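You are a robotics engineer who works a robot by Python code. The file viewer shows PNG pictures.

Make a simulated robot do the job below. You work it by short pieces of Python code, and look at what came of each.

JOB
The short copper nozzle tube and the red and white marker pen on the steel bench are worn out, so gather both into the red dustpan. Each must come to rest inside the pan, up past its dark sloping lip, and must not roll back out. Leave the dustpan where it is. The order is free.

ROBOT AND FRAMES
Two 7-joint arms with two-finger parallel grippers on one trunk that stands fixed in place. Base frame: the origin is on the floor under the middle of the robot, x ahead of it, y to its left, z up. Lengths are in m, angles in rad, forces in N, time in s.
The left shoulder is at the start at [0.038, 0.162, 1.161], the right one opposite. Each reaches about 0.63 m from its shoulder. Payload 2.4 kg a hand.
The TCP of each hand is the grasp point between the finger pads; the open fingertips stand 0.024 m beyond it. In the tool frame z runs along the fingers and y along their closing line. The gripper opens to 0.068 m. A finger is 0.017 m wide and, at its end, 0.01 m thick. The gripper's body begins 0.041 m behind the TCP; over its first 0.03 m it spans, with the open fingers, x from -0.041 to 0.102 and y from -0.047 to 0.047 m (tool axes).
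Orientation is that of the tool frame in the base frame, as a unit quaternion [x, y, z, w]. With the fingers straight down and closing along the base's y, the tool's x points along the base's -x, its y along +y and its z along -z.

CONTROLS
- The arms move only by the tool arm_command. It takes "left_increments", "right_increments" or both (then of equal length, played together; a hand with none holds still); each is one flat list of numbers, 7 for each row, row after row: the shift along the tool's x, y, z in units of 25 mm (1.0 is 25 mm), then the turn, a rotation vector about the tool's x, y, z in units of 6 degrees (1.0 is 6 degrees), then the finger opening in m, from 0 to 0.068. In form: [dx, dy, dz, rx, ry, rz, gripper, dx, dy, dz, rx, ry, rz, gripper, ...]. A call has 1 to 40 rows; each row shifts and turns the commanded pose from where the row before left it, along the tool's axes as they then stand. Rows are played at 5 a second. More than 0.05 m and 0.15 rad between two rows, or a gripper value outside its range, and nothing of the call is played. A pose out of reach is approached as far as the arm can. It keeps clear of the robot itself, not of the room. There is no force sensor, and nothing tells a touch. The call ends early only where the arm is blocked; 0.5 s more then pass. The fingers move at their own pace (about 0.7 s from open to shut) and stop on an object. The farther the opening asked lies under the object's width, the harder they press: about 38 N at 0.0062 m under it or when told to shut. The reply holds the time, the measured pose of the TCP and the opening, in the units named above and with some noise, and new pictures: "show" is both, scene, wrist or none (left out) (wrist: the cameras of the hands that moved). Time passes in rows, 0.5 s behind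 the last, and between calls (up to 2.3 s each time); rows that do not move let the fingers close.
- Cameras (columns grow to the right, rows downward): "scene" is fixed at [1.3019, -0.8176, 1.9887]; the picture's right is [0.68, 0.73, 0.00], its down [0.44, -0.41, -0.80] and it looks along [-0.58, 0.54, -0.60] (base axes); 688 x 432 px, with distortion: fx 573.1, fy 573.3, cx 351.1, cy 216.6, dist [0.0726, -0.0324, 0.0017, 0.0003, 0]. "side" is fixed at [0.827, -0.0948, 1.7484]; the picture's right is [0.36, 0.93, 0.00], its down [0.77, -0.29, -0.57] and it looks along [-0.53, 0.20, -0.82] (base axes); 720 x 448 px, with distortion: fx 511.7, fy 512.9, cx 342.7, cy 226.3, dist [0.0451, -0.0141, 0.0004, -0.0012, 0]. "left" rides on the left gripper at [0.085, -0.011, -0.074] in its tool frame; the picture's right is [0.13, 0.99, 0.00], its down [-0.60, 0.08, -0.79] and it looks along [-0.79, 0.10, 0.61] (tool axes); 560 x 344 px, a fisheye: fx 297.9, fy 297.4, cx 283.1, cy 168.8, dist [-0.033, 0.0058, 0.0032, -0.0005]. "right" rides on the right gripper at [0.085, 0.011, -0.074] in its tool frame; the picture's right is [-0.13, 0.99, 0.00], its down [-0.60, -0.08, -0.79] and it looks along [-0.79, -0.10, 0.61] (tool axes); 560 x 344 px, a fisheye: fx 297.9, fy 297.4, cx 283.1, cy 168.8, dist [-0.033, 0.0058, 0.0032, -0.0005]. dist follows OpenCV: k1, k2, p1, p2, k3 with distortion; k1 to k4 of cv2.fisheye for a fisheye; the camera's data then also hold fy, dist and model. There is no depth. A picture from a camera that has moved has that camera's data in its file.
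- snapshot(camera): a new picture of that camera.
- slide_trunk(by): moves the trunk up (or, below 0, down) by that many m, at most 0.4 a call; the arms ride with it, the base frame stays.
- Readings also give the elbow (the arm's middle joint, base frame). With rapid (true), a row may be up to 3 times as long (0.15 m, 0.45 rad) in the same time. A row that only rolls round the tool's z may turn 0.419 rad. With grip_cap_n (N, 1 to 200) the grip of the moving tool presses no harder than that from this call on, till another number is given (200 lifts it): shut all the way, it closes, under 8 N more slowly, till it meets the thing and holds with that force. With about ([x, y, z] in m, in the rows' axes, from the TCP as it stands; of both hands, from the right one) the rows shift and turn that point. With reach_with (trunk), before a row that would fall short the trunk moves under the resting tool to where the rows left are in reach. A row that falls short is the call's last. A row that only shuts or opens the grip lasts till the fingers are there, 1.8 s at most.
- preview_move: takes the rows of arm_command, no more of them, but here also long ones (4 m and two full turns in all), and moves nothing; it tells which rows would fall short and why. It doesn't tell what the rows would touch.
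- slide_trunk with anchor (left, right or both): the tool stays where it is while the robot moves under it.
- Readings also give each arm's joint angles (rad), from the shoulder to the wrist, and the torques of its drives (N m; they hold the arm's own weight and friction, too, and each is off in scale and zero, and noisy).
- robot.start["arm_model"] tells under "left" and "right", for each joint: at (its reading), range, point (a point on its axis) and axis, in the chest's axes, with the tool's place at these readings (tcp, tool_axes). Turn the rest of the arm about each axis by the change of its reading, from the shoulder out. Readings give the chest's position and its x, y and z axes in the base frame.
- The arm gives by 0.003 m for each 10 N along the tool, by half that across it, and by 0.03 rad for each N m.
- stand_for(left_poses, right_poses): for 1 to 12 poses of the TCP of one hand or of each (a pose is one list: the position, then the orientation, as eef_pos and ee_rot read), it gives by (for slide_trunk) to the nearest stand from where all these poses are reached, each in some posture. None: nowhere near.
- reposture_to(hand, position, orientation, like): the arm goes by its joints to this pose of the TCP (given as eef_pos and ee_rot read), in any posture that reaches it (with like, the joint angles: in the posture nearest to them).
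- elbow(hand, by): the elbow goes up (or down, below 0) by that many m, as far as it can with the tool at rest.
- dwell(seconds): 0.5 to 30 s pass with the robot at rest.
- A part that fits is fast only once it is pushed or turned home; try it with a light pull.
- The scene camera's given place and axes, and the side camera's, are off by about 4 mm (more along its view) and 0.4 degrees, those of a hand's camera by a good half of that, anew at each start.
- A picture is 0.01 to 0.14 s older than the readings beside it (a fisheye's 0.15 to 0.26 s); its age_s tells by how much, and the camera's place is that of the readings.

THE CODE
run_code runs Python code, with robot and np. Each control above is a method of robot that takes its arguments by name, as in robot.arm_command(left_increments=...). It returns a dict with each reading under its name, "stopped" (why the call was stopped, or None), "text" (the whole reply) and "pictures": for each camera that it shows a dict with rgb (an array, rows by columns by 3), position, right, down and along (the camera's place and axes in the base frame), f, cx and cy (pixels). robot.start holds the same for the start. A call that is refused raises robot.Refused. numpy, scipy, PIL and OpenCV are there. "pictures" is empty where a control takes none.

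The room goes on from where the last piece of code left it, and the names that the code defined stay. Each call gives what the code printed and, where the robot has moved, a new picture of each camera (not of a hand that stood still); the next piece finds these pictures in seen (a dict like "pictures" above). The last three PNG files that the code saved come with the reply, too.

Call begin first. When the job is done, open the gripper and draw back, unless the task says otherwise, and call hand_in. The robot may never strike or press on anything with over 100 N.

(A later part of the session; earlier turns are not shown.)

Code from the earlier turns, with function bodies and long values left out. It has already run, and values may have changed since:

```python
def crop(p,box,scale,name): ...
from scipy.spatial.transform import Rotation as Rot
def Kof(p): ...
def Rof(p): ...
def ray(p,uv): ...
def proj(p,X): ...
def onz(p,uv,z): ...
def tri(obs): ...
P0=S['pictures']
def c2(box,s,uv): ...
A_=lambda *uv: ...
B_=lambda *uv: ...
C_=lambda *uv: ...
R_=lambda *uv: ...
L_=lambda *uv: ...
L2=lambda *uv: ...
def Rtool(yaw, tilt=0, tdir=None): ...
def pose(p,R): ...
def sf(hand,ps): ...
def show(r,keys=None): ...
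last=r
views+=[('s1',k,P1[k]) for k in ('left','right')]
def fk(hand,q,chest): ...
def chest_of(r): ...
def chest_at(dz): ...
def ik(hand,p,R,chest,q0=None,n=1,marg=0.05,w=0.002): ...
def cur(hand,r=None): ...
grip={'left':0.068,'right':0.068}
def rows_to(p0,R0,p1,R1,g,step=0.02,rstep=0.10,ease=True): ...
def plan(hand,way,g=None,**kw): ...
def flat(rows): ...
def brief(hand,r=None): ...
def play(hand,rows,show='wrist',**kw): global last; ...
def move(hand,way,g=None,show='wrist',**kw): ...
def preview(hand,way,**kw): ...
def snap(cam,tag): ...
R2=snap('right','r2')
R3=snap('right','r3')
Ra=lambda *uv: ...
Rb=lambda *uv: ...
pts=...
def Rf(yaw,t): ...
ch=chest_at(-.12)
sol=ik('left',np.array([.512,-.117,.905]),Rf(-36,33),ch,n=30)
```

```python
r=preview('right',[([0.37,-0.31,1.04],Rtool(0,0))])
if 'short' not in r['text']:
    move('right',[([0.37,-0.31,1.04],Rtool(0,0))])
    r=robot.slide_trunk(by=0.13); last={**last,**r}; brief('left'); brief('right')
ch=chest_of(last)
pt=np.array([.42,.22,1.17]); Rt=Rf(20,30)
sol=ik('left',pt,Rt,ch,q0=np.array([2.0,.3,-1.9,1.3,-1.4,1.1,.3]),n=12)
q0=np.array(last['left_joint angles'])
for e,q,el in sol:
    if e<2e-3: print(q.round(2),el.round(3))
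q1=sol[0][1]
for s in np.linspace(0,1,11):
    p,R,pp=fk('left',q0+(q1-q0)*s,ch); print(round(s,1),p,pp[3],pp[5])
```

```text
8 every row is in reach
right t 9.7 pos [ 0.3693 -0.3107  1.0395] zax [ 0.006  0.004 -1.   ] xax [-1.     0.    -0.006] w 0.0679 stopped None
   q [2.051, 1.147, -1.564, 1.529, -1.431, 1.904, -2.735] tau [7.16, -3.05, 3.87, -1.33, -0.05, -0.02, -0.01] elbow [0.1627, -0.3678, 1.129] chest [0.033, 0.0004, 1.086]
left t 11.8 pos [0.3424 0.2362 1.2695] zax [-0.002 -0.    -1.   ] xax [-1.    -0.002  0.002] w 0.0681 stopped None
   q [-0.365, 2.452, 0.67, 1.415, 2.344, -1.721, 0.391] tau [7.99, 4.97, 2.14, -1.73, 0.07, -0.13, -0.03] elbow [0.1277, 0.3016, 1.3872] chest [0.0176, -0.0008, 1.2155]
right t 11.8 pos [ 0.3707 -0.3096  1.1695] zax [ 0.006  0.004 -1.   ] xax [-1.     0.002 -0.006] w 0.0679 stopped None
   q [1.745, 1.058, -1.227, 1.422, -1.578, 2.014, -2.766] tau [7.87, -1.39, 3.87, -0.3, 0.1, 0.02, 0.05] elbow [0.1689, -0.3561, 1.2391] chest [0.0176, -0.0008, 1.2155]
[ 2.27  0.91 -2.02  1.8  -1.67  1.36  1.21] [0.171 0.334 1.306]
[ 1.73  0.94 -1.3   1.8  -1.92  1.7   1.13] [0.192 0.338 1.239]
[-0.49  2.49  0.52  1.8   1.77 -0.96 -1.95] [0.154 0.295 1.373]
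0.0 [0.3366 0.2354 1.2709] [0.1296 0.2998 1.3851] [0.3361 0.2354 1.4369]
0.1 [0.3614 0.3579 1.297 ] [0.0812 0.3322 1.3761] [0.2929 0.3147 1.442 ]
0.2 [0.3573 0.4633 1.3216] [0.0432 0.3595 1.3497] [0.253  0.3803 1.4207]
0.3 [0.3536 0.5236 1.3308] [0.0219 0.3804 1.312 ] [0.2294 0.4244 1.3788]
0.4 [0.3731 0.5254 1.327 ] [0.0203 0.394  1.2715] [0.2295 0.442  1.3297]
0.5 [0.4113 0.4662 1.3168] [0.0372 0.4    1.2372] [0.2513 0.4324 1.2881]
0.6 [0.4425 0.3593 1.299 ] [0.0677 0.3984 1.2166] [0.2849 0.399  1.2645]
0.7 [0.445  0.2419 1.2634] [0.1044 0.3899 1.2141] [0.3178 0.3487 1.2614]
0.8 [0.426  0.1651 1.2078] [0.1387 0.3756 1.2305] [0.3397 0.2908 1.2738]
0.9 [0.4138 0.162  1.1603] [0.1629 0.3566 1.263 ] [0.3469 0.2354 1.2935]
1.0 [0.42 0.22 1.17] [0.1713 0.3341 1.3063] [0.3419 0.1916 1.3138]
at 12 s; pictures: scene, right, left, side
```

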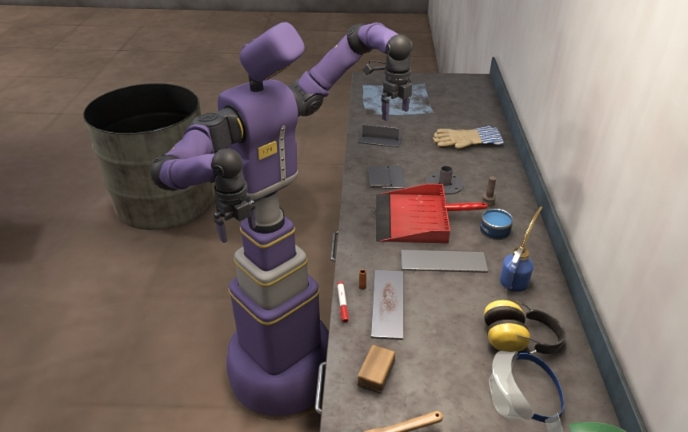

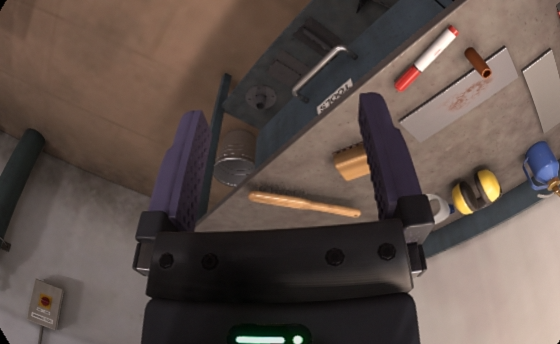

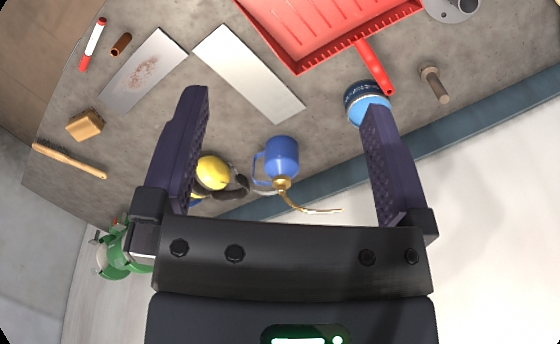

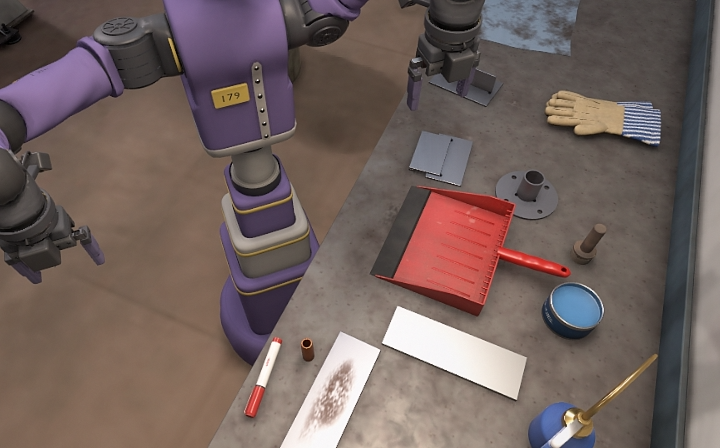

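```python
try:
    r=robot.reposture_to(hand='left',position=[float(x) for x in pt],orientation=[float(x) for x in Rt.as_quat()],like=[float(x) for x in q1]); last={**last,**r}; brief('left')
except robot.Refused as e: print('REF',e)
```

```text
left t 17.2 pos [0.4223 0.2189 1.1703] zax [ 0.471  0.175 -0.865] xax [0.813 0.294 0.503] w 0.0681 stopped None
   q [2.217, 0.929, -1.936, 1.829, -1.702, 1.414, 1.22] tau [8.31, -3.46, 3.25, -1.02, -0.39, -0.18, -0.04] elbow [0.1753, 0.3426, 1.3006] chest [0.0178, -0.0008, 1.2155]
at 17 s; pictures: scene, left, side
```

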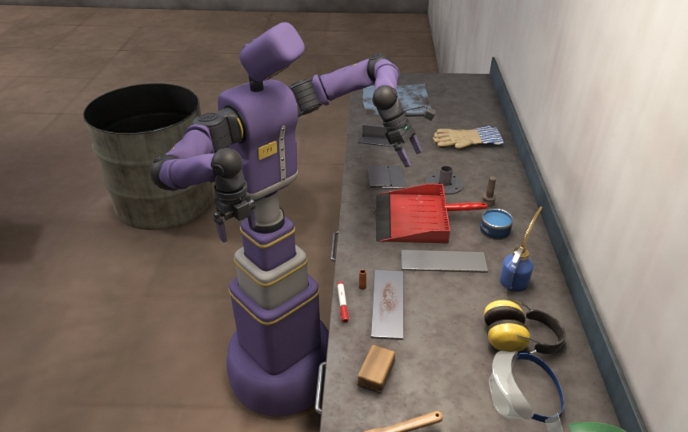

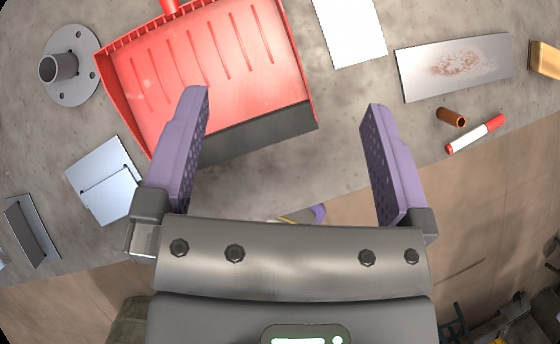

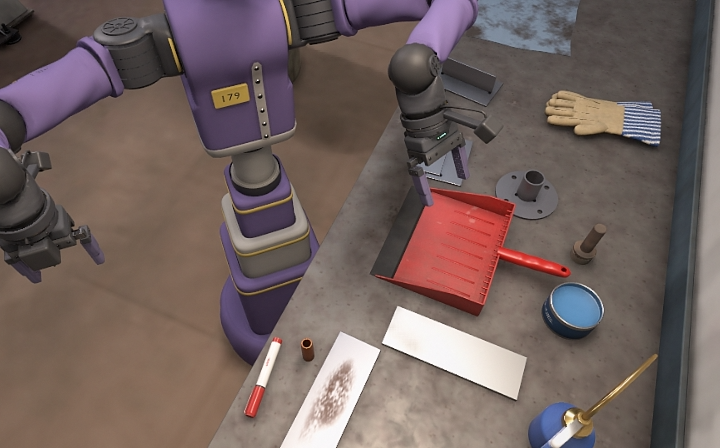

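```python
L1=seen['left']; views.append(('l1','left',L1))
r=robot.slide_trunk(by=-0.12); last={**last,**r}; brief('left'); brief('right')
move('left',[([0.42,0.30,1.05],Rf(45,30))]); La=snap('left','la')
move('left',[([0.36,0.24,1.03],Rf(45,45))]); Lb=snap('left','lb')
crop(La,(0,0,560,240),2,'a.png');crop(Lb,(0,0,560,240),2,'b.png')
```

```text
left t 19.2 pos [0.4198 0.2204 1.0493] zax [ 0.472  0.173 -0.865] xax [0.814 0.292 0.502] w 0.0681 stopped None
   q [1.805, 0.981, -1.293, 1.906, -1.888, 1.735, 1.185] tau [8.26, -1.64, 2.84, -0.33, -0.56, -0.22, -0.07] elbow [0.1967, 0.3497, 1.1188] chest [0.0331, -0.0017, 1.0942]
right t 19.2 pos [ 0.3704 -0.3097  1.0521] zax [ 0.004  0.002 -1.   ] xax [-1.     0.    -0.004] w 0.0679 stopped None
   q [1.857, 1.115, -1.283, 1.506, -1.518, 2.011, -2.728] tau [6.69, -2.14, 3.47, -1.17, -0.08, -0.16, -0.01] elbow [0.1722, -0.3646, 1.1238] chest [0.0331, -0.0017, 1.0942]
left t 21.4 pos [0.4187 0.3002 1.0519] zax [ 0.35   0.351 -0.868] xax [0.611 0.617 0.496] w 0.0681 stopped None
   q [1.805, 1.058, -1.306, 1.752, -1.981, 1.845, 1.344] tau [9.03, -0.85, 2.99, 0.1, -0.41, -0.08, -0.05] elbow [0.1863, 0.3596, 1.1182] chest [0.0334, -0.0014, 1.0941]
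left t 23.6 pos [0.3608 0.2386 1.0284] zax [ 0.504  0.497 -0.706] xax [0.5   0.498 0.708] w 0.0681 stopped None
   q [1.775, 1.068, -1.449, 2.332, -2.152, 1.991, 1.847] tau [7.89, -0.2, 2.96, -0.51, -0.49, 0.04, -0.06] elbow [0.1812, 0.3582, 1.1156] chest [0.0319, -0.0009, 1.1001]
at 24 s; pictures: scene, right, left, side, a.png, b.png
```

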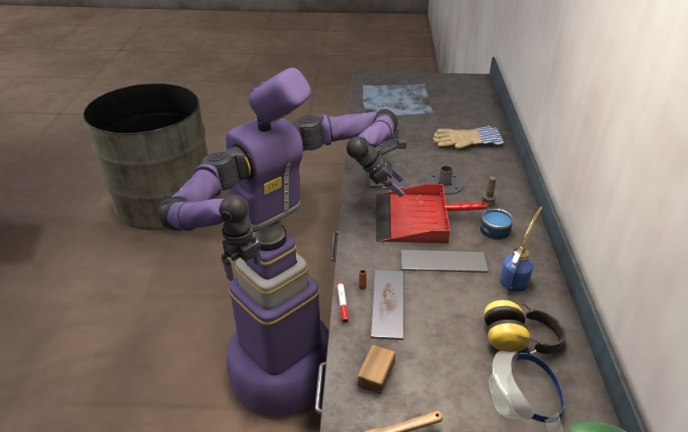

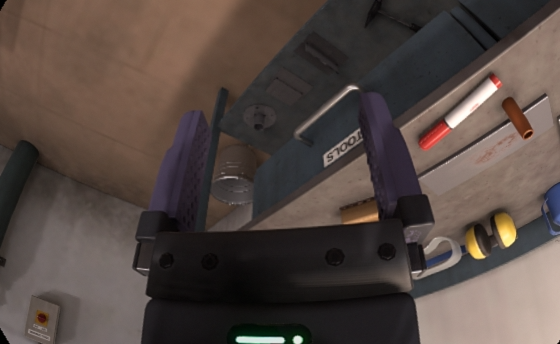

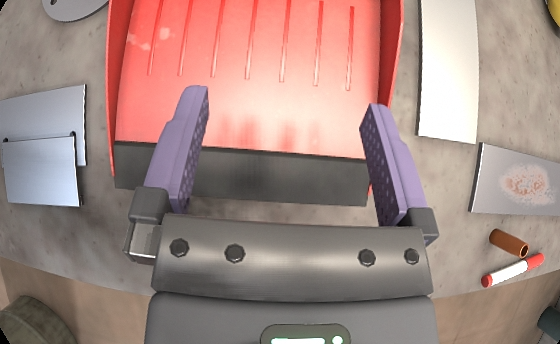

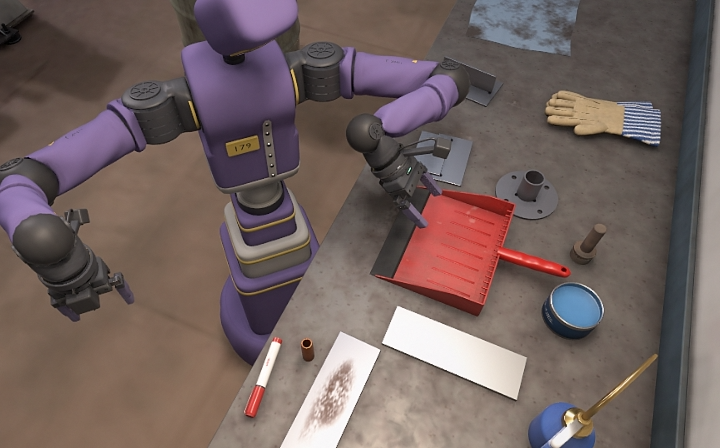

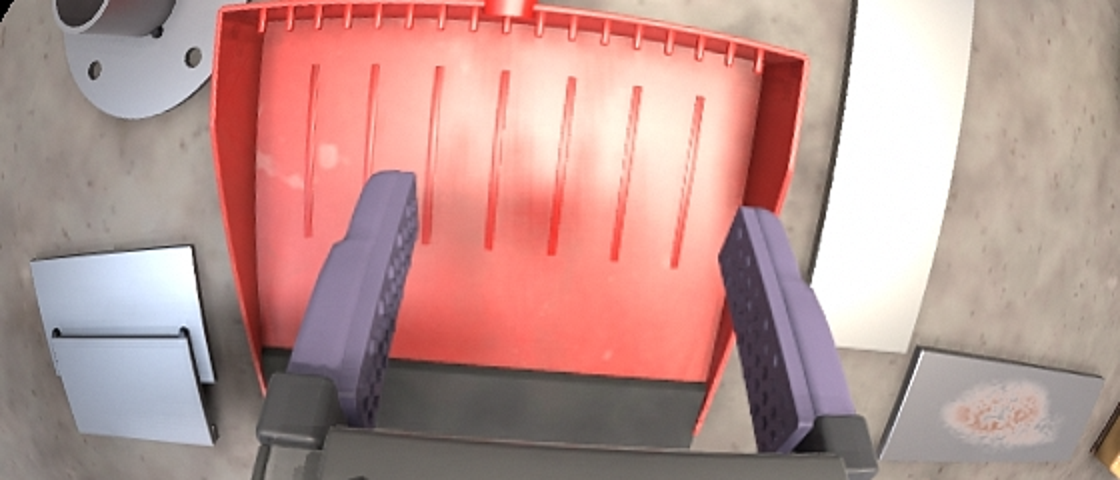

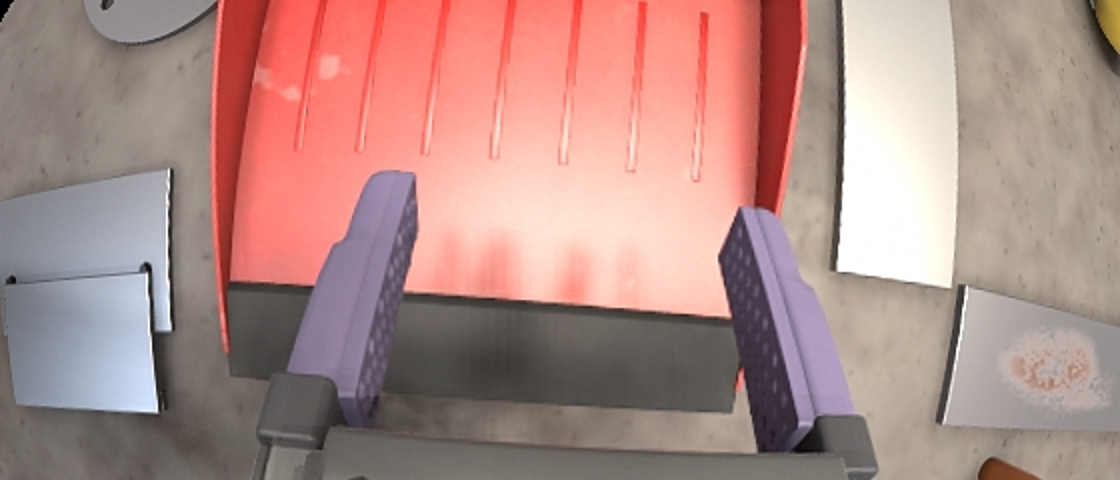

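```python
la=lambda *uv:(La,c2((0,0),2,uv)); lb=lambda *uv:(Lb,c2((0,0),2,uv))
pts={'rib1 front':[la(674,268),lb(695,181),L2(279,88)],'rib2 front':[la(613,261),lb(630,172),L2(343,42)],'rib3 front':[la(552,255),lb(563,164)],'rib4 front':[la(489,249),lb(494,158)],'rib7 front':[la(308,237),lb(299,151)],
'rib1 back':[la(701,96),lb(704,12),L2(410,236)],'rib2 back':[la(638,86),lb(642,2),L2(473,199)],'rib4 back':[la(506,70),L2(604,124)],'rib7 back':[la(316,64),L2(807,17)],
'back top near':[la(808,55),L2(388,375)],'back top far':[la(219,7),L2(943,82)],'ridge far':[la(262,347),lb(229,282)],'plate c top':[la(919,350),lb(964,286),L_(768,186)],
'spot':[la(328,155),lb(329,66)]}
T={}
for k,v in pts.items(): T[k]=tri(v)[0]; print(k,*tri(v))
print('ridge near',onz(La,la(706,383)[1],.889),'lip edge',onz(Lb,lb(732,412)[1],.882),onz(Lb,lb(230,375)[1],.882))
print('floor back',onz(P0['left'],L2(386,304)[1],.884),onz(P0['left'],L2(893,36)[1],.884))
preview('left',[([0.44,0.10,1.04],Rf(-5,35)),([0.49,-0.10,1.0],Rf(-35.5,35))])
```

```text
rib1 front [0.4415 0.2282 0.8857] [0.0018 0.0012 0.003 ]
rib2 front [0.4203 0.2492 0.8837] [0.0015 0.0015 0.0027]
rib3 front [0.4004 0.2698 0.8873] [0.0002 0.0002]
rib4 front [0.3794 0.291  0.8868] [0.0001 0.0001]
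rib7 front [0.3156 0.3545 0.886 ] [0.0004 0.0004]
rib1 back [0.5024 0.2879 0.8834] [0.0016 0.0016 0.0028]
rib2 back [0.4809 0.3092 0.8827] [0.0015 0.0013 0.0024]
rib4 back [0.4383 0.3527 0.8785] [0.0016 0.0016]
rib7 back [0.3729 0.4184 0.877 ] [0.0014 0.0014]
back top near [0.5424 0.2835 0.925 ] [0.0024 0.0024]
back top far [0.3682 0.4582 0.9224] [0. 0.]
ridge far [0.2516 0.3323 0.888 ] [0.0001 0.0001]
plate c top [0.5602 0.0215 0.8121] [0.0067 0.038  0.0438]
spot [0.3509 0.3768 0.886 ] [0. 0.]
ridge near [0.4206 0.1644 0.889 ] lip edge [0.3903 0.1306 0.882 ] [0.2184 0.3019 0.882 ]
floor back [0.5336 0.2843 0.884 ] [0.3675 0.4533 0.884 ]
22 every row is in reach
at 24 s; pictures: scene, side
```

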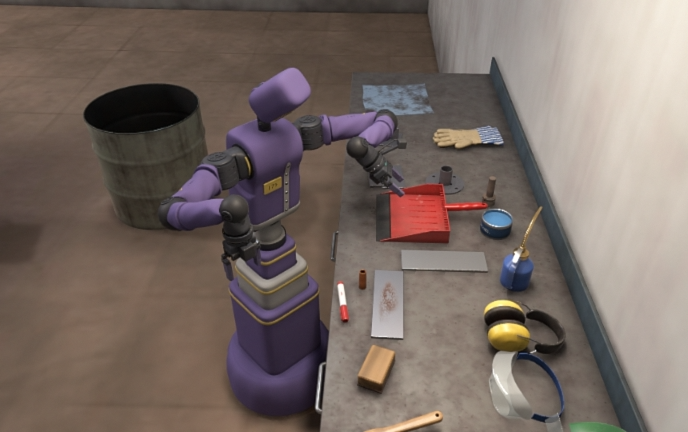

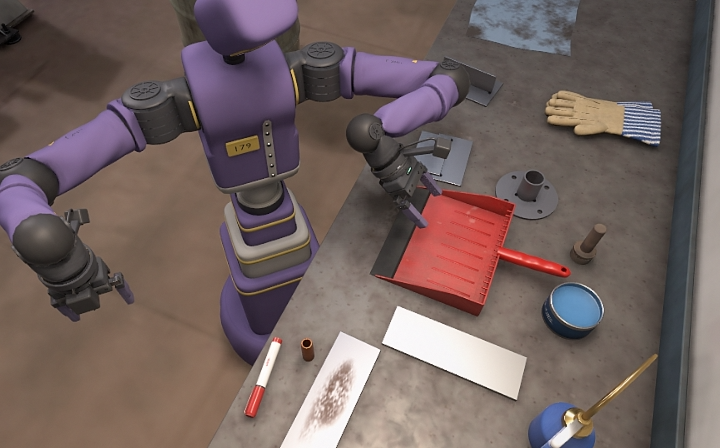

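```python
tube=np.array([0.5025,-0.0354,0.937])
Rg=Rf(-15,68); zg=Rg.as_matrix()[:,2]
gp=np.array([tube[0],tube[1],0.921])-0.008*zg
print(gp)
way=[([0.43,0.10,1.04],Rf(5,55)),(gp-0.03*zg+[0,0,0.07],Rg)]
r=preview('left',way+[(gp-0.05*zg,Rg),(gp,Rg)])
if 'short' not in r['text']:
    move('left',way); Lc=snap('left','lc'); crop(Lc,(140,0,460,230),3,'a.png')
    print(proj(Lc,[tube,[tube[0],tube[1],.882]]))
```

```text
[ 0.4953 -0.0335  0.924 ]
26 every row is in reach
left t 28.4 pos [ 0.4696 -0.0257  1.005 ] zax [ 0.895 -0.236 -0.379] xax [ 0.365 -0.102  0.926] w 0.0681 stopped None
   q [1.707, 0.403, -1.724, 1.911, -2.808, 1.22, 1.581] tau [10.74, 0.35, 3.48, -0.1, -0.79, -0.07, -0.07] elbow [0.2745, 0.2292, 1.1003] chest [0.0325, -0.0016, 1.1001]
[[274.6943 135.6448]
 [268.7103 160.4044]]
at 29 s; pictures: scene, left, side, a.png
```

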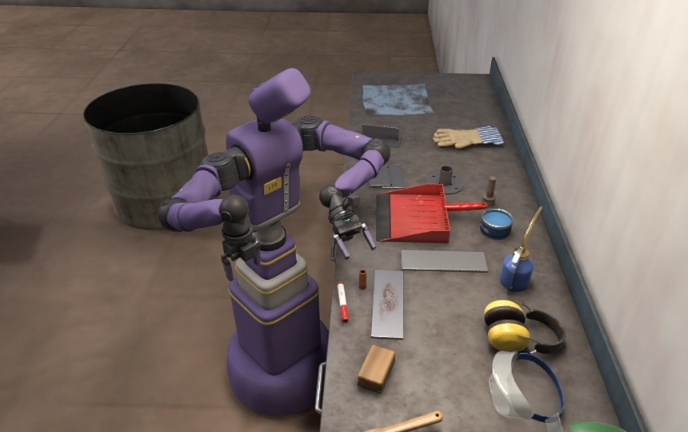

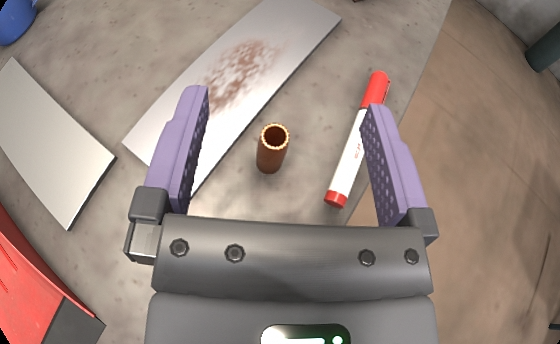

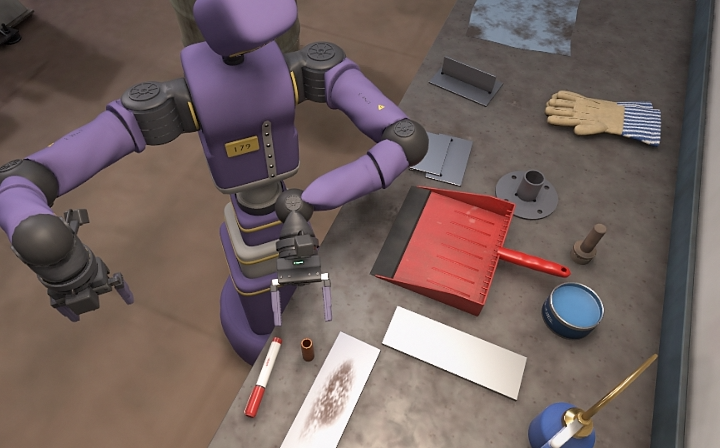

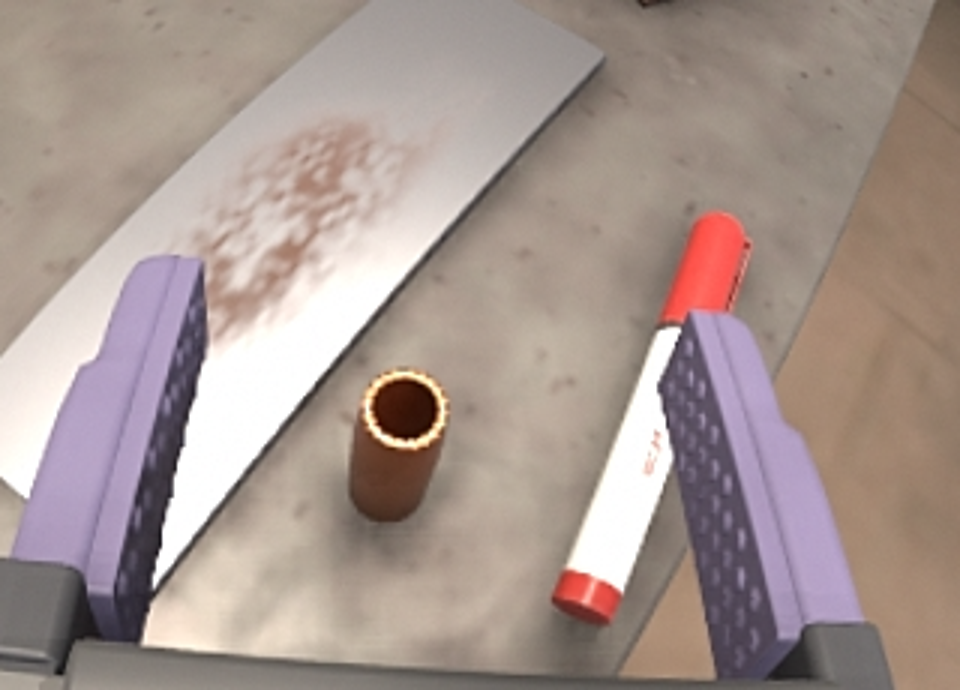

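```python
Rg=Rf(-22,66); zg=Rg.as_matrix()[:,2]
gp=np.array([tube[0],tube[1],0.922])-0.008*zg
way=[(gp-0.04*zg+[0,0,0.01],Rg),(gp,Rg)]
r=preview('left',way)
if 'short' not in r['text']:
    move('left',way[:1],g=0.055,step=0.015); Ld=snap('left','ld'); crop(Ld,(140,0,460,230),3,'a.png')
    print(proj(Ld,[tube,[tube[0],tube[1],.882]]))
```

```text
8 left hand would fall short: row 3, 4, 6 (row 3: joint 5 at its end (1 is at the shoulder); short by 0.013 m and 0.035 rad; another posture of the arm reaches the last pose; with reach_with the robot looks for a place from which the rows are in reach)
at 29 s; pictures: scene, side
```

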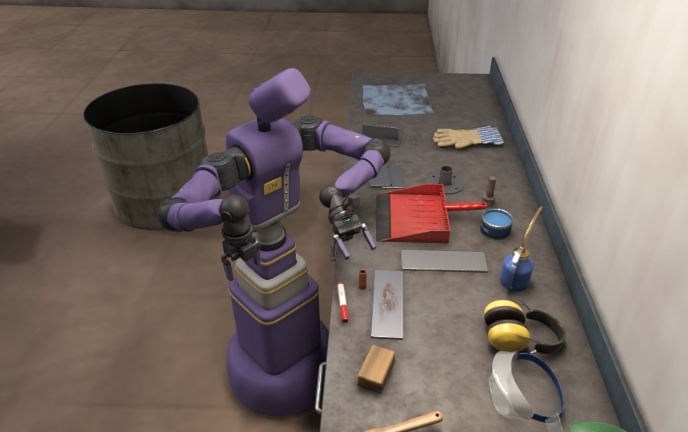

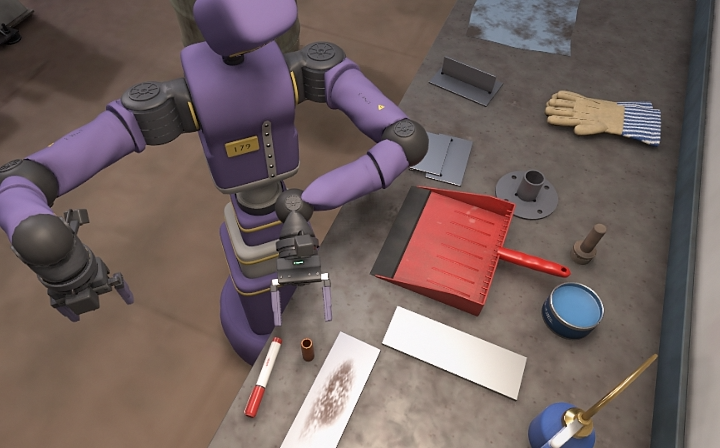

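```python
qn=np.array(last['left_joint angles'])
for dz in (-.06,-.10,-.13):
    for t in (55,60,66):
        R_t=Rf(-22,t); g_=np.array([tube[0],tube[1],0.922])-0.008*R_t.as_matrix()[:,2]
        e,q,el=ik('left',g_,R_t,chest_at(dz),q0=qn,marg=0.15)[0]
        print(dz,t,round(e,4),q.round(2),el.round(3))
```

```text
-0.06 55 0.0 [ 1.61  0.32 -1.81  1.57 -2.61  0.86  1.37] [0.28  0.213 1.079]
-0.06 60 0.0057 [ 1.78  0.26 -2.06  1.59 -2.71  0.78  1.7 ] [0.283 0.202 1.111]
-0.06 66 0.0251 [ 1.88  0.18 -2.2   1.58 -2.71  0.78  1.87] [0.284 0.183 1.132]
-0.1 55 0.0 [ 1.72  0.35 -1.75  1.65 -2.5   0.93  1.31] [0.285 0.22  1.059]
-0.1 60 0.0 [ 1.69  0.37 -1.76  1.69 -2.66  0.93  1.42] [0.284 0.224 1.053]
-0.1 66 0.0133 [ 1.91  0.29 -2.07  1.69 -2.71  0.84  1.76] [0.285 0.207 1.098]
-0.13 55 0.0 [ 1.79  0.37 -1.69  1.68 -2.41  0.99  1.25] [0.288 0.223 1.043]
-0.13 60 0.0 [ 1.77  0.39 -1.72  1.73 -2.57  0.97  1.36] [0.287 0.228 1.038]
-0.13 66 0.0035 [ 1.96  0.34 -2.01  1.77 -2.71  0.88  1.72] [0.285 0.218 1.075]
at 29 s; pictures: none, as the robot has not moved
```

```python
Rg=Rf(-20,60); zg=Rg.as_matrix()[:,2]
gp=np.array([tube[0],tube[1],0.921])-0.008*zg
move('left',[(gp-0.045*zg+[0,0,0.05],Rg)],g=0.055)
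r=robot.slide_trunk(by=-0.06,anchor='left'); last={**last,**r}; brief('left'); brief('right')
way=[(gp-0.04*zg,Rg),(gp,Rg)]
r=preview('left',way)
if 'short' not in r['text']:
    move('left',way[:1],step=0.015); Ld=snap('left','ld'); crop(Ld,(140,0,460,230),3,'a.png')
    print(proj(Ld,[tube,[tube[0],tube[1],.882]]))
```

```text
left t 29.9 pos [ 0.4607 -0.0197  0.9969] zax [ 0.813 -0.296 -0.501] xax [ 0.473 -0.166  0.865] w 0.055 stopped None
   q [1.742, 0.464, -1.712, 1.941, -2.609, 1.121, 1.459] tau [10.71, -0.59, 3.69, -0.11, -0.76, -0.06, -0.04] elbow [0.2728, 0.2456, 1.1092] chest [0.0325, -0.0015, 1.1001]
left t 31.4 pos [ 0.4598 -0.019   0.9978] zax [ 0.814 -0.296 -0.5  ] xax [ 0.472 -0.166  0.866] w 0.055 stopped None
   q [1.923, 0.478, -1.623, 1.976, -2.403, 1.183, 1.381] tau [9.62, 0.39, 3.31, -0.48, -0.79, -0.17, -0.02] elbow [0.2745, 0.2475, 1.0855] chest [0.0413, -0.0012, 1.0422]
right t 31.4 pos [ 0.3692 -0.3107  0.9915] zax [ 0.002  0.004 -1.   ] xax [-1.     0.    -0.002] w 0.0679 stopped None
   q [1.817, 1.152, -1.21, 1.574, -1.525, 2.018, -2.702] tau [6.5, -1.31, 3.52, -0.72, -0.05, -0.15, 0.0] elbow [0.1712, -0.3712, 1.0603] chest [0.0413, -0.0012, 1.0422]
8 every row is in reach
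left t 32.9 pos [ 0.465  -0.0209  0.9447] zax [ 0.813 -0.299 -0.5  ] xax [ 0.468 -0.175  0.866] w 0.055 stopped None
   q [1.778, 0.469, -1.684, 1.96, -2.597, 1.143, 1.433] tau [9.83, -0.79, 3.47, -0.29, -0.69, -0.18, -0.1] elbow [0.281, 0.2486, 1.0506] chest [0.0413, -0.0012, 1.0423]
[[289.5251  66.288 ]
 [278.1474 106.3111]]
at 33 s; pictures: scene, right, left, side, a.png
```

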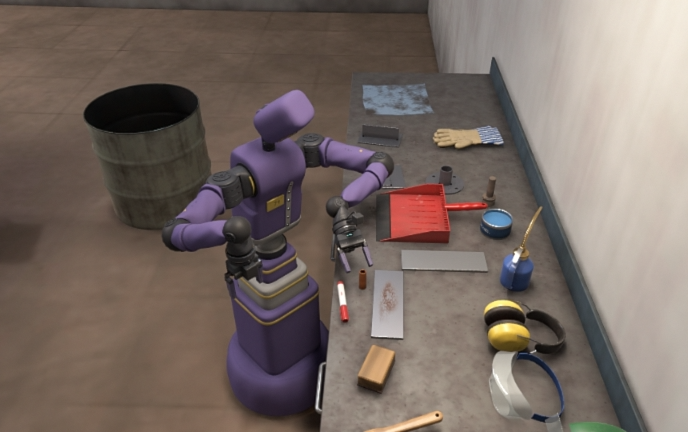

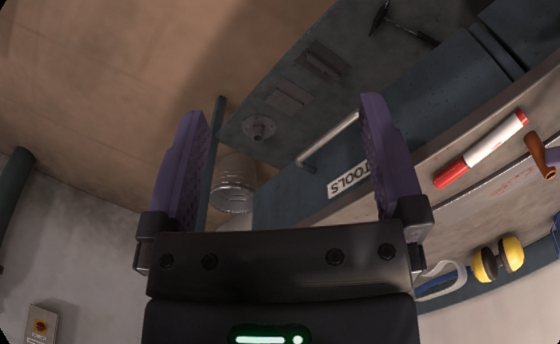

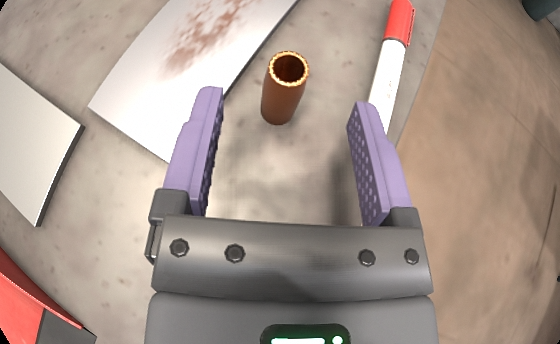

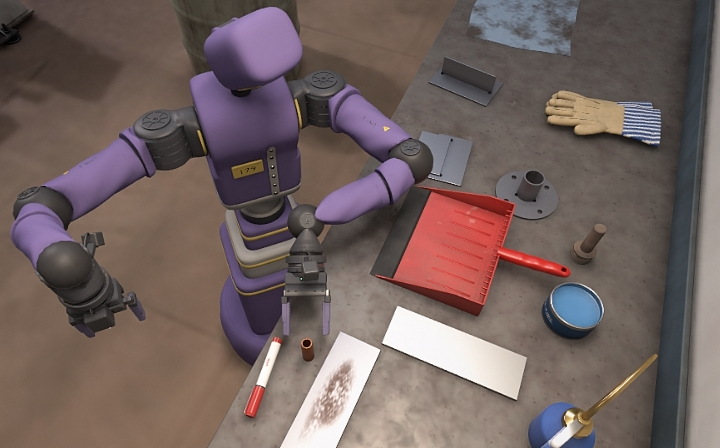

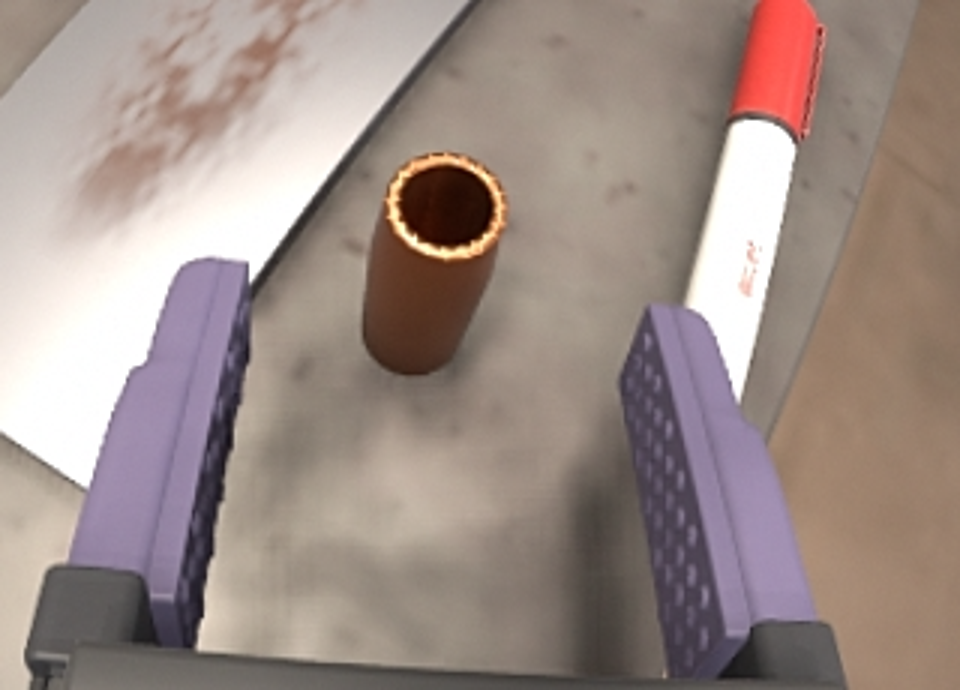

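```python
lc=lambda *uv:(Lc,c2((140,0),3,uv)); ld=lambda *uv:(Ld,c2((140,0),3,uv))
print(tri([lc(405,409),ld(447,205)]),tri([lc(405,409),ld(447,205),Ra(603,205),Rb(722,345)]),onz(Ld,ld(447,205)[1],.937))
p,R=cur('left')
for y in (-.0275,.0275):
    for x in (.0085,-.0085): print(x,y,(proj(Ld,p+R.apply([x,y,.024]))-[140,0]+.5)*3)
gp=np.array([0.5018,-0.0352,0.916])-0.008*zg
move('left',[(gp,Rg)],step=0.01); Le=snap('left','le'); crop(Le,(140,0,460,230),3,'a.png')
p,R=cur('left'); print(R.inv().apply(np.array([0.5018,-0.0352,0.916])-p))
```

```text
(array([ 0.5045, -0.0364,  0.931 ]), array([0., 0.])) (array([ 0.5024, -0.0351,  0.9372]), array([0.0003, 0.0008, 0.0005, 0.0006])) [ 0.5017 -0.0348  0.937 ]
0.0085 -0.0275 [[246.4472 268.3392]]
-0.0085 -0.0275 [[247.9707 356.3838]]
0.0085 0.0275 [[630.2976 307.3279]]
-0.0085 0.0275 [[600.4812 388.7717]]
left t 34.9 pos [ 0.4941 -0.0343  0.9189] zax [ 0.815 -0.289 -0.502] xax [ 0.471 -0.174  0.865] w 0.055 stopped None
   q [1.728, 0.374, -1.726, 1.761, -2.642, 1.042, 1.429] tau [10.39, -0.12, 3.36, 0.31, -0.76, -0.09, -0.06] elbow [0.2853, 0.2251, 1.0392] chest [0.0416, -0.0013, 1.0418]
[ 0.0013 -0.0017  0.008 ]
at 35 s; pictures: scene, left, side, a.png
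```

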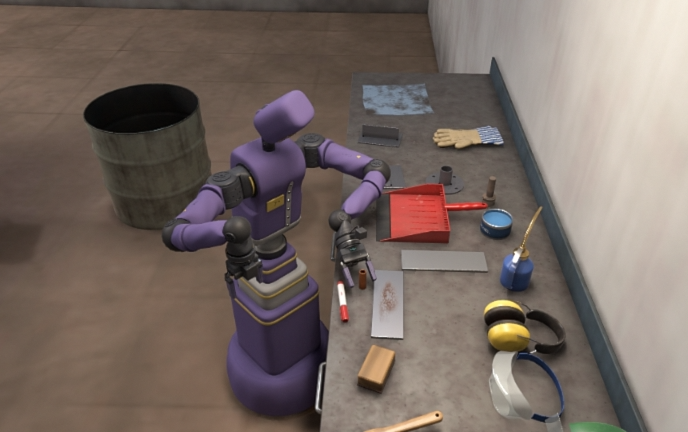

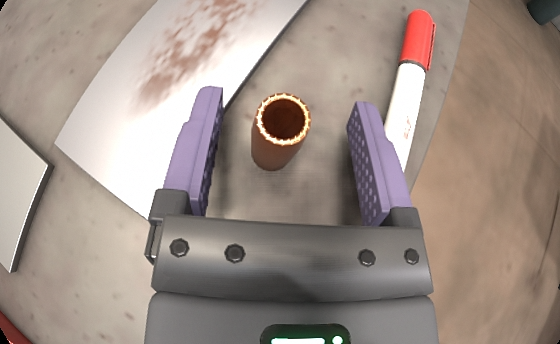

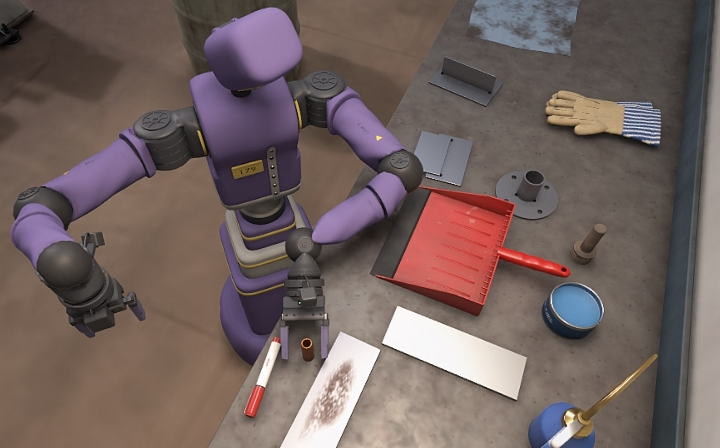

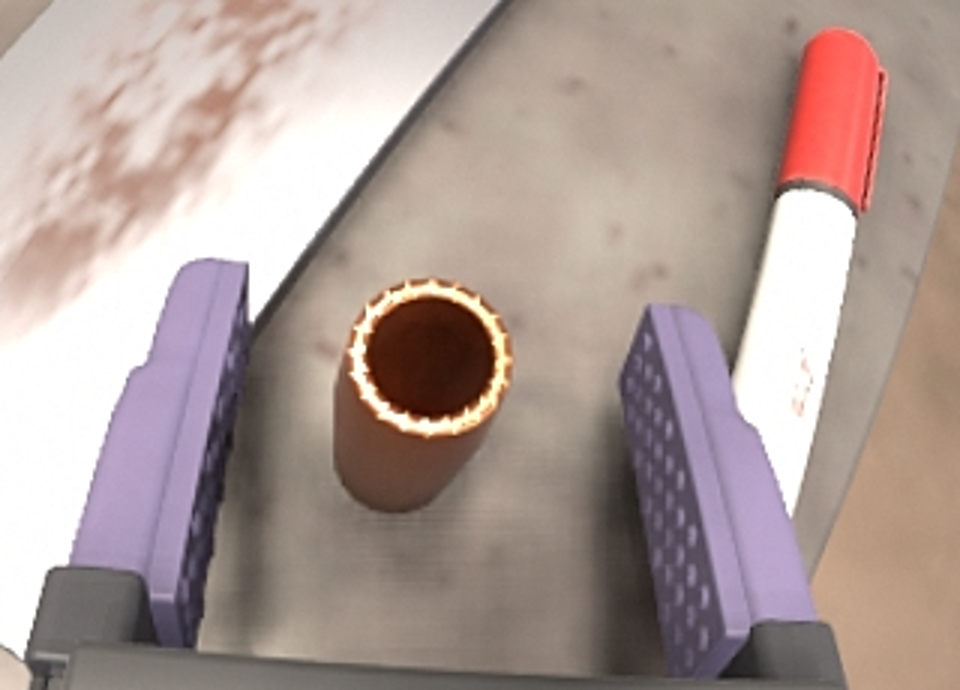

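```python
play('left',[[0,-0.0027/0.025,0,0,0,0,0.055]])
play('left',[[0,0,0,0,0,0,0.032]])
play('left',[[0,0,0,0,0,0,0.0],[0,0,0,0,0,0,0.0]],grip_cap_n=20)
Lf=snap('left','lf'); crop(Lf,(140,0,460,230),3,'a.png')
pg,Rgm=cur('left')
if 0.013<last['left_width']<0.025:
    move('left',[(pg+[0,0,0.04],None)],step=0.012); Lg=snap('left','lg'); crop(Lg,(140,0,460,230),3,'b.png')
```

```text
left t 35.9 pos [ 0.4955 -0.0323  0.9187] zax [ 0.814 -0.291 -0.502] xax [ 0.471 -0.173  0.865] w 0.055 stopped None
   q [1.728, 0.379, -1.724, 1.759, -2.641, 1.035, 1.426] tau [11.06, 0.16, 3.45, -0.14, -0.67, -0.09, -0.07] elbow [0.2856, 0.2247, 1.039] chest [0.0416, -0.0013, 1.0418]
left t 36.7 pos [ 0.4954 -0.0319  0.9187] zax [ 0.817 -0.294 -0.497] xax [ 0.467 -0.169  0.868] w 0.0319 stopped None
   q [1.724, 0.384, -1.724, 1.765, -2.653, 1.035, 1.433] tau [10.97, -0.47, 3.35, 0.05, -0.68, -0.1, -0.05] elbow [0.286, 0.2285, 1.0401] chest [0.0416, -0.0013, 1.0418]
left t 37.9 pos [ 0.4953 -0.0322  0.9189] zax [ 0.817 -0.289 -0.498] xax [ 0.468 -0.169  0.867] w 0.0198 stopped None
   q [1.724, 0.382, -1.723, 1.761, -2.648, 1.035, 1.428] tau [9.32, 0.65, 2.55, -0.2, -0.17, 0.0, -0.05] elbow [0.2873, 0.2276, 1.038] chest [0.0412, -0.0015, 1.0418]
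left t 39.9 pos [ 0.4937 -0.0328  0.9605] zax [ 0.817 -0.291 -0.497] xax [ 0.467 -0.171  0.868] w 0.0198 stopped None
   q [1.812, 0.391, -1.667, 1.78, -2.519, 1.072, 1.356] tau [11.55, 0.57, 3.73, 0.15, -0.69, -0.08, -0.07] elbow [0.2854, 0.2279, 1.0601] chest [0.0416, -0.0013, 1.0417]
at 40 s; pictures: scene, left, side, a.png, b.png
```

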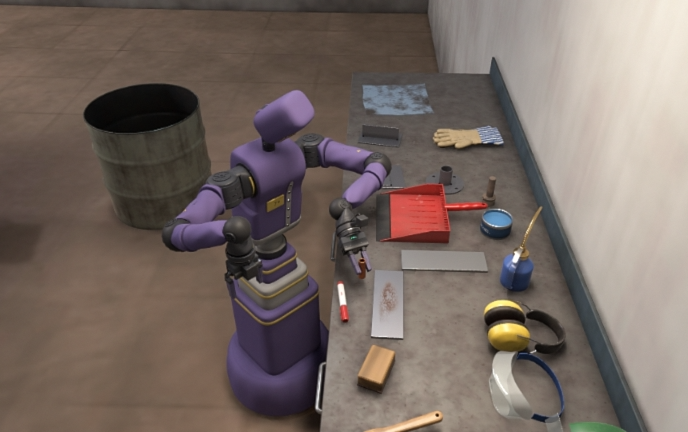

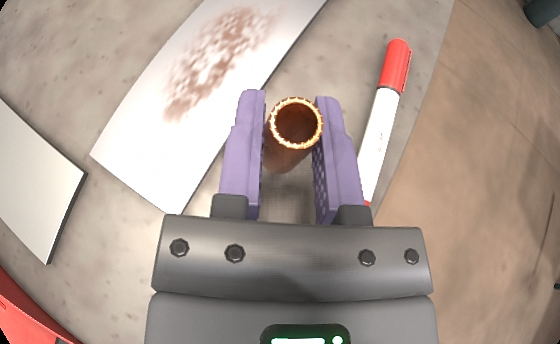

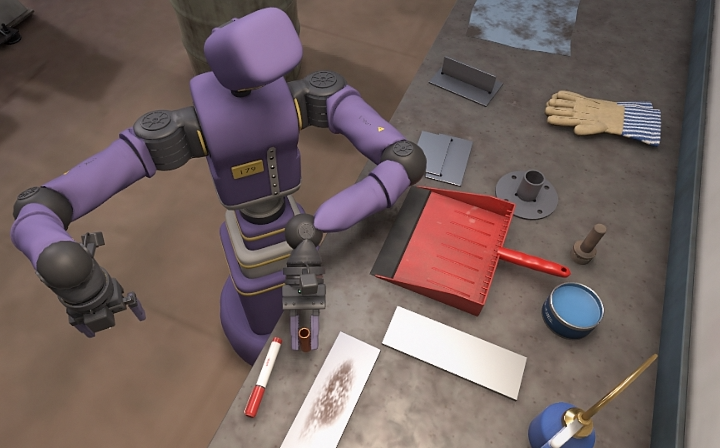

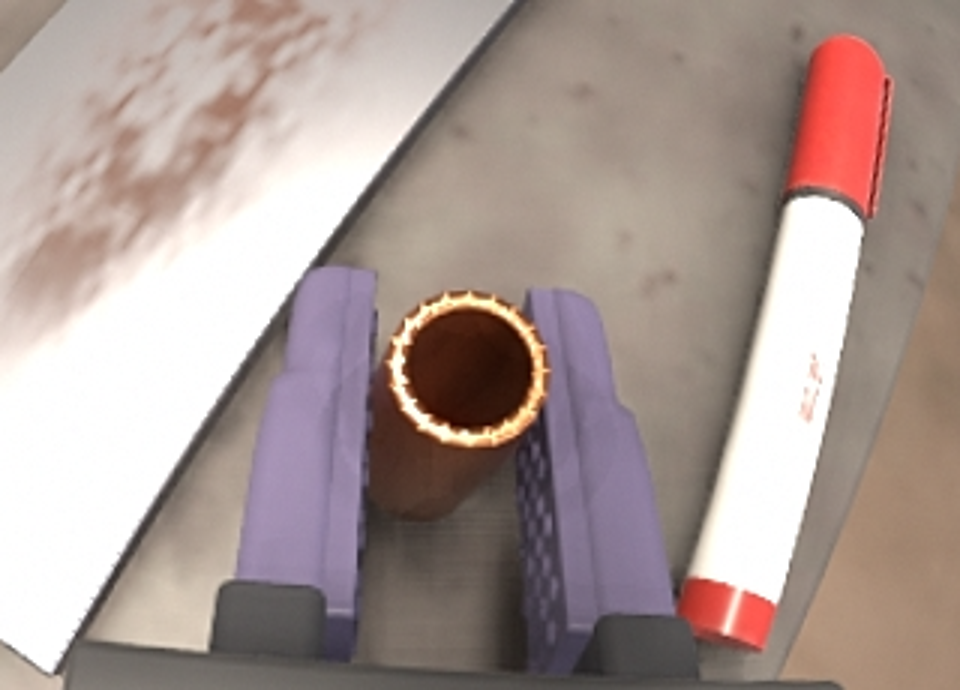

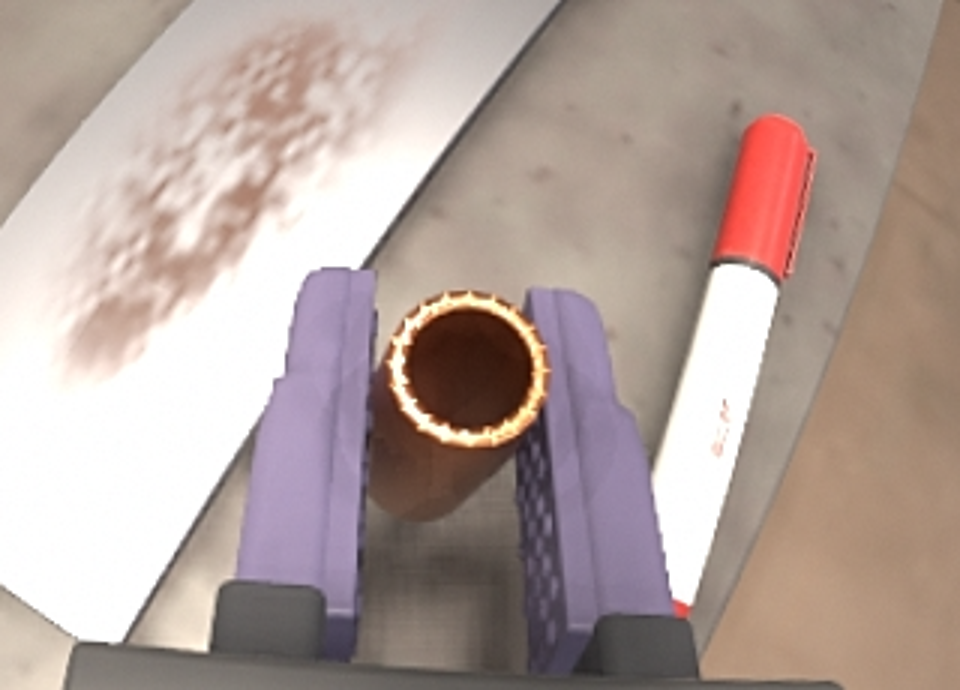

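```python
tb=Rgm.inv().apply(np.array([0.5015,-0.0345,0.882])-pg); tt=Rgm.inv().apply(np.array([0.5015,-0.0345,0.937])-pg); tb[1]=tt[1]=0
print(tb,tt)
O=np.array([0.336,0.248,0]); U=np.array([.7071,.7071,0]); V=np.array([-.7071,.7071,0]); Z=np.array([0,0,1.])
Rr=Rf(45,-5); ax=Rr.apply(tt-tb); ax/=np.linalg.norm(ax)
low=Rr.apply(tb)[2]-0.0105*np.hypot(*ax[:2]); print('axis',ax,'low',low)
cen=Rr.apply((tb+tt)/2)
pr=O+U*0.095+V*0.045-cen; pr[2]=0.886-low; print(pr)
way=[([0.48,0.0,1.02],Rf(-15,50)),([0.43,0.18,1.03],Rf(20,25)),([pr[0],pr[1],1.0],Rr)]
r=preview('left',way+[(pr,Rr)],step=0.03,rstep=0.13)
e,q,el=ik('left',pr,Rr,chest_of(last),q0=np.array([1.8,1.0,-1.3,1.6,-1.5,1.7,.8]))[0]; print(e,q,el)
```

```text
[-0.0287  0.      0.0241] [ 0.019   0.     -0.0033]
axis [0.6415 0.6415 0.4207] low -0.031046547384992282
[0.3754 0.3511 0.917 ]
24 every row is in reach
4.460254995284513e-08 [ 1.7135  1.2001 -1.3904  1.3788 -1.5301  1.7948  0.9759] [0.1667 0.3735 1.045 ]
at 40 s; pictures: scene, side
```

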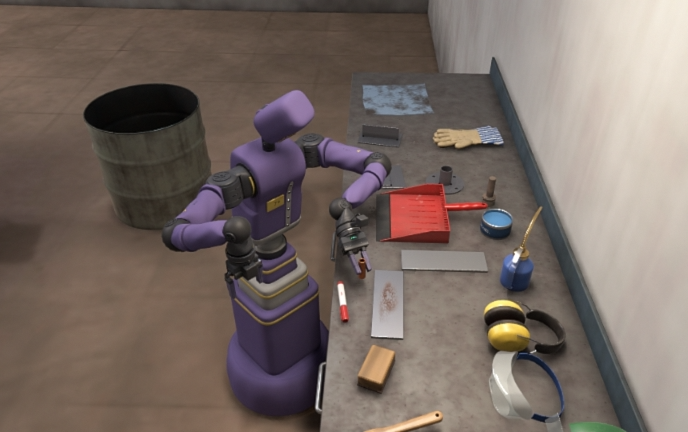

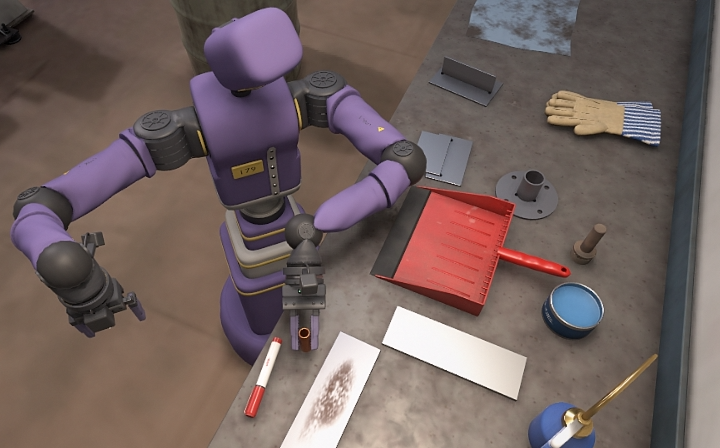

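```python
move('left',way,step=0.022,rstep=0.1); Lh=snap('left','lh')
move('left',[([pr[0],pr[1],0.95],Rr)],step=0.012); Li=snap('left','li')
sd=robot.snapshot(camera='scene')['pictures']['scene']
crop(sd,(330,110,510,260),5,'a.png'); crop(Lh,(0,0,560,240),2,'b.png'); crop(Li,(0,0,560,240),2,'c.png')
```

```text
left t 45.9 pos [0.379  0.3545 0.9986] zax [-0.066 -0.071 -0.995] xax [ 0.704  0.703 -0.096] w 0.0001 stopped None
   q [2.082, 1.108, -1.569, 1.22, -1.447, 1.988, 0.937] tau [8.46, -4.39, 2.58, 0.35, -0.02, -0.04, -0.01] elbow [0.1774, 0.3646, 1.0869] chest [0.04, 0.0009, 1.0419]
left t 48.6 pos [0.3735 0.3488 0.9494] zax [-0.06  -0.059 -0.996] xax [ 0.704  0.705 -0.084] w 0.0001 stopped None
   q [1.953, 1.203, -1.595, 1.395, -1.447, 1.824, 1.0] tau [8.4, -1.88, 3.06, 0.19, 0.08, 0.03, -0.04] elbow [0.1636, 0.3759, 1.0743] chest [0.0402, 0.0016, 1.0461]
at 49 s; pictures: scene, left, side, a.png, b.png, c.png
```

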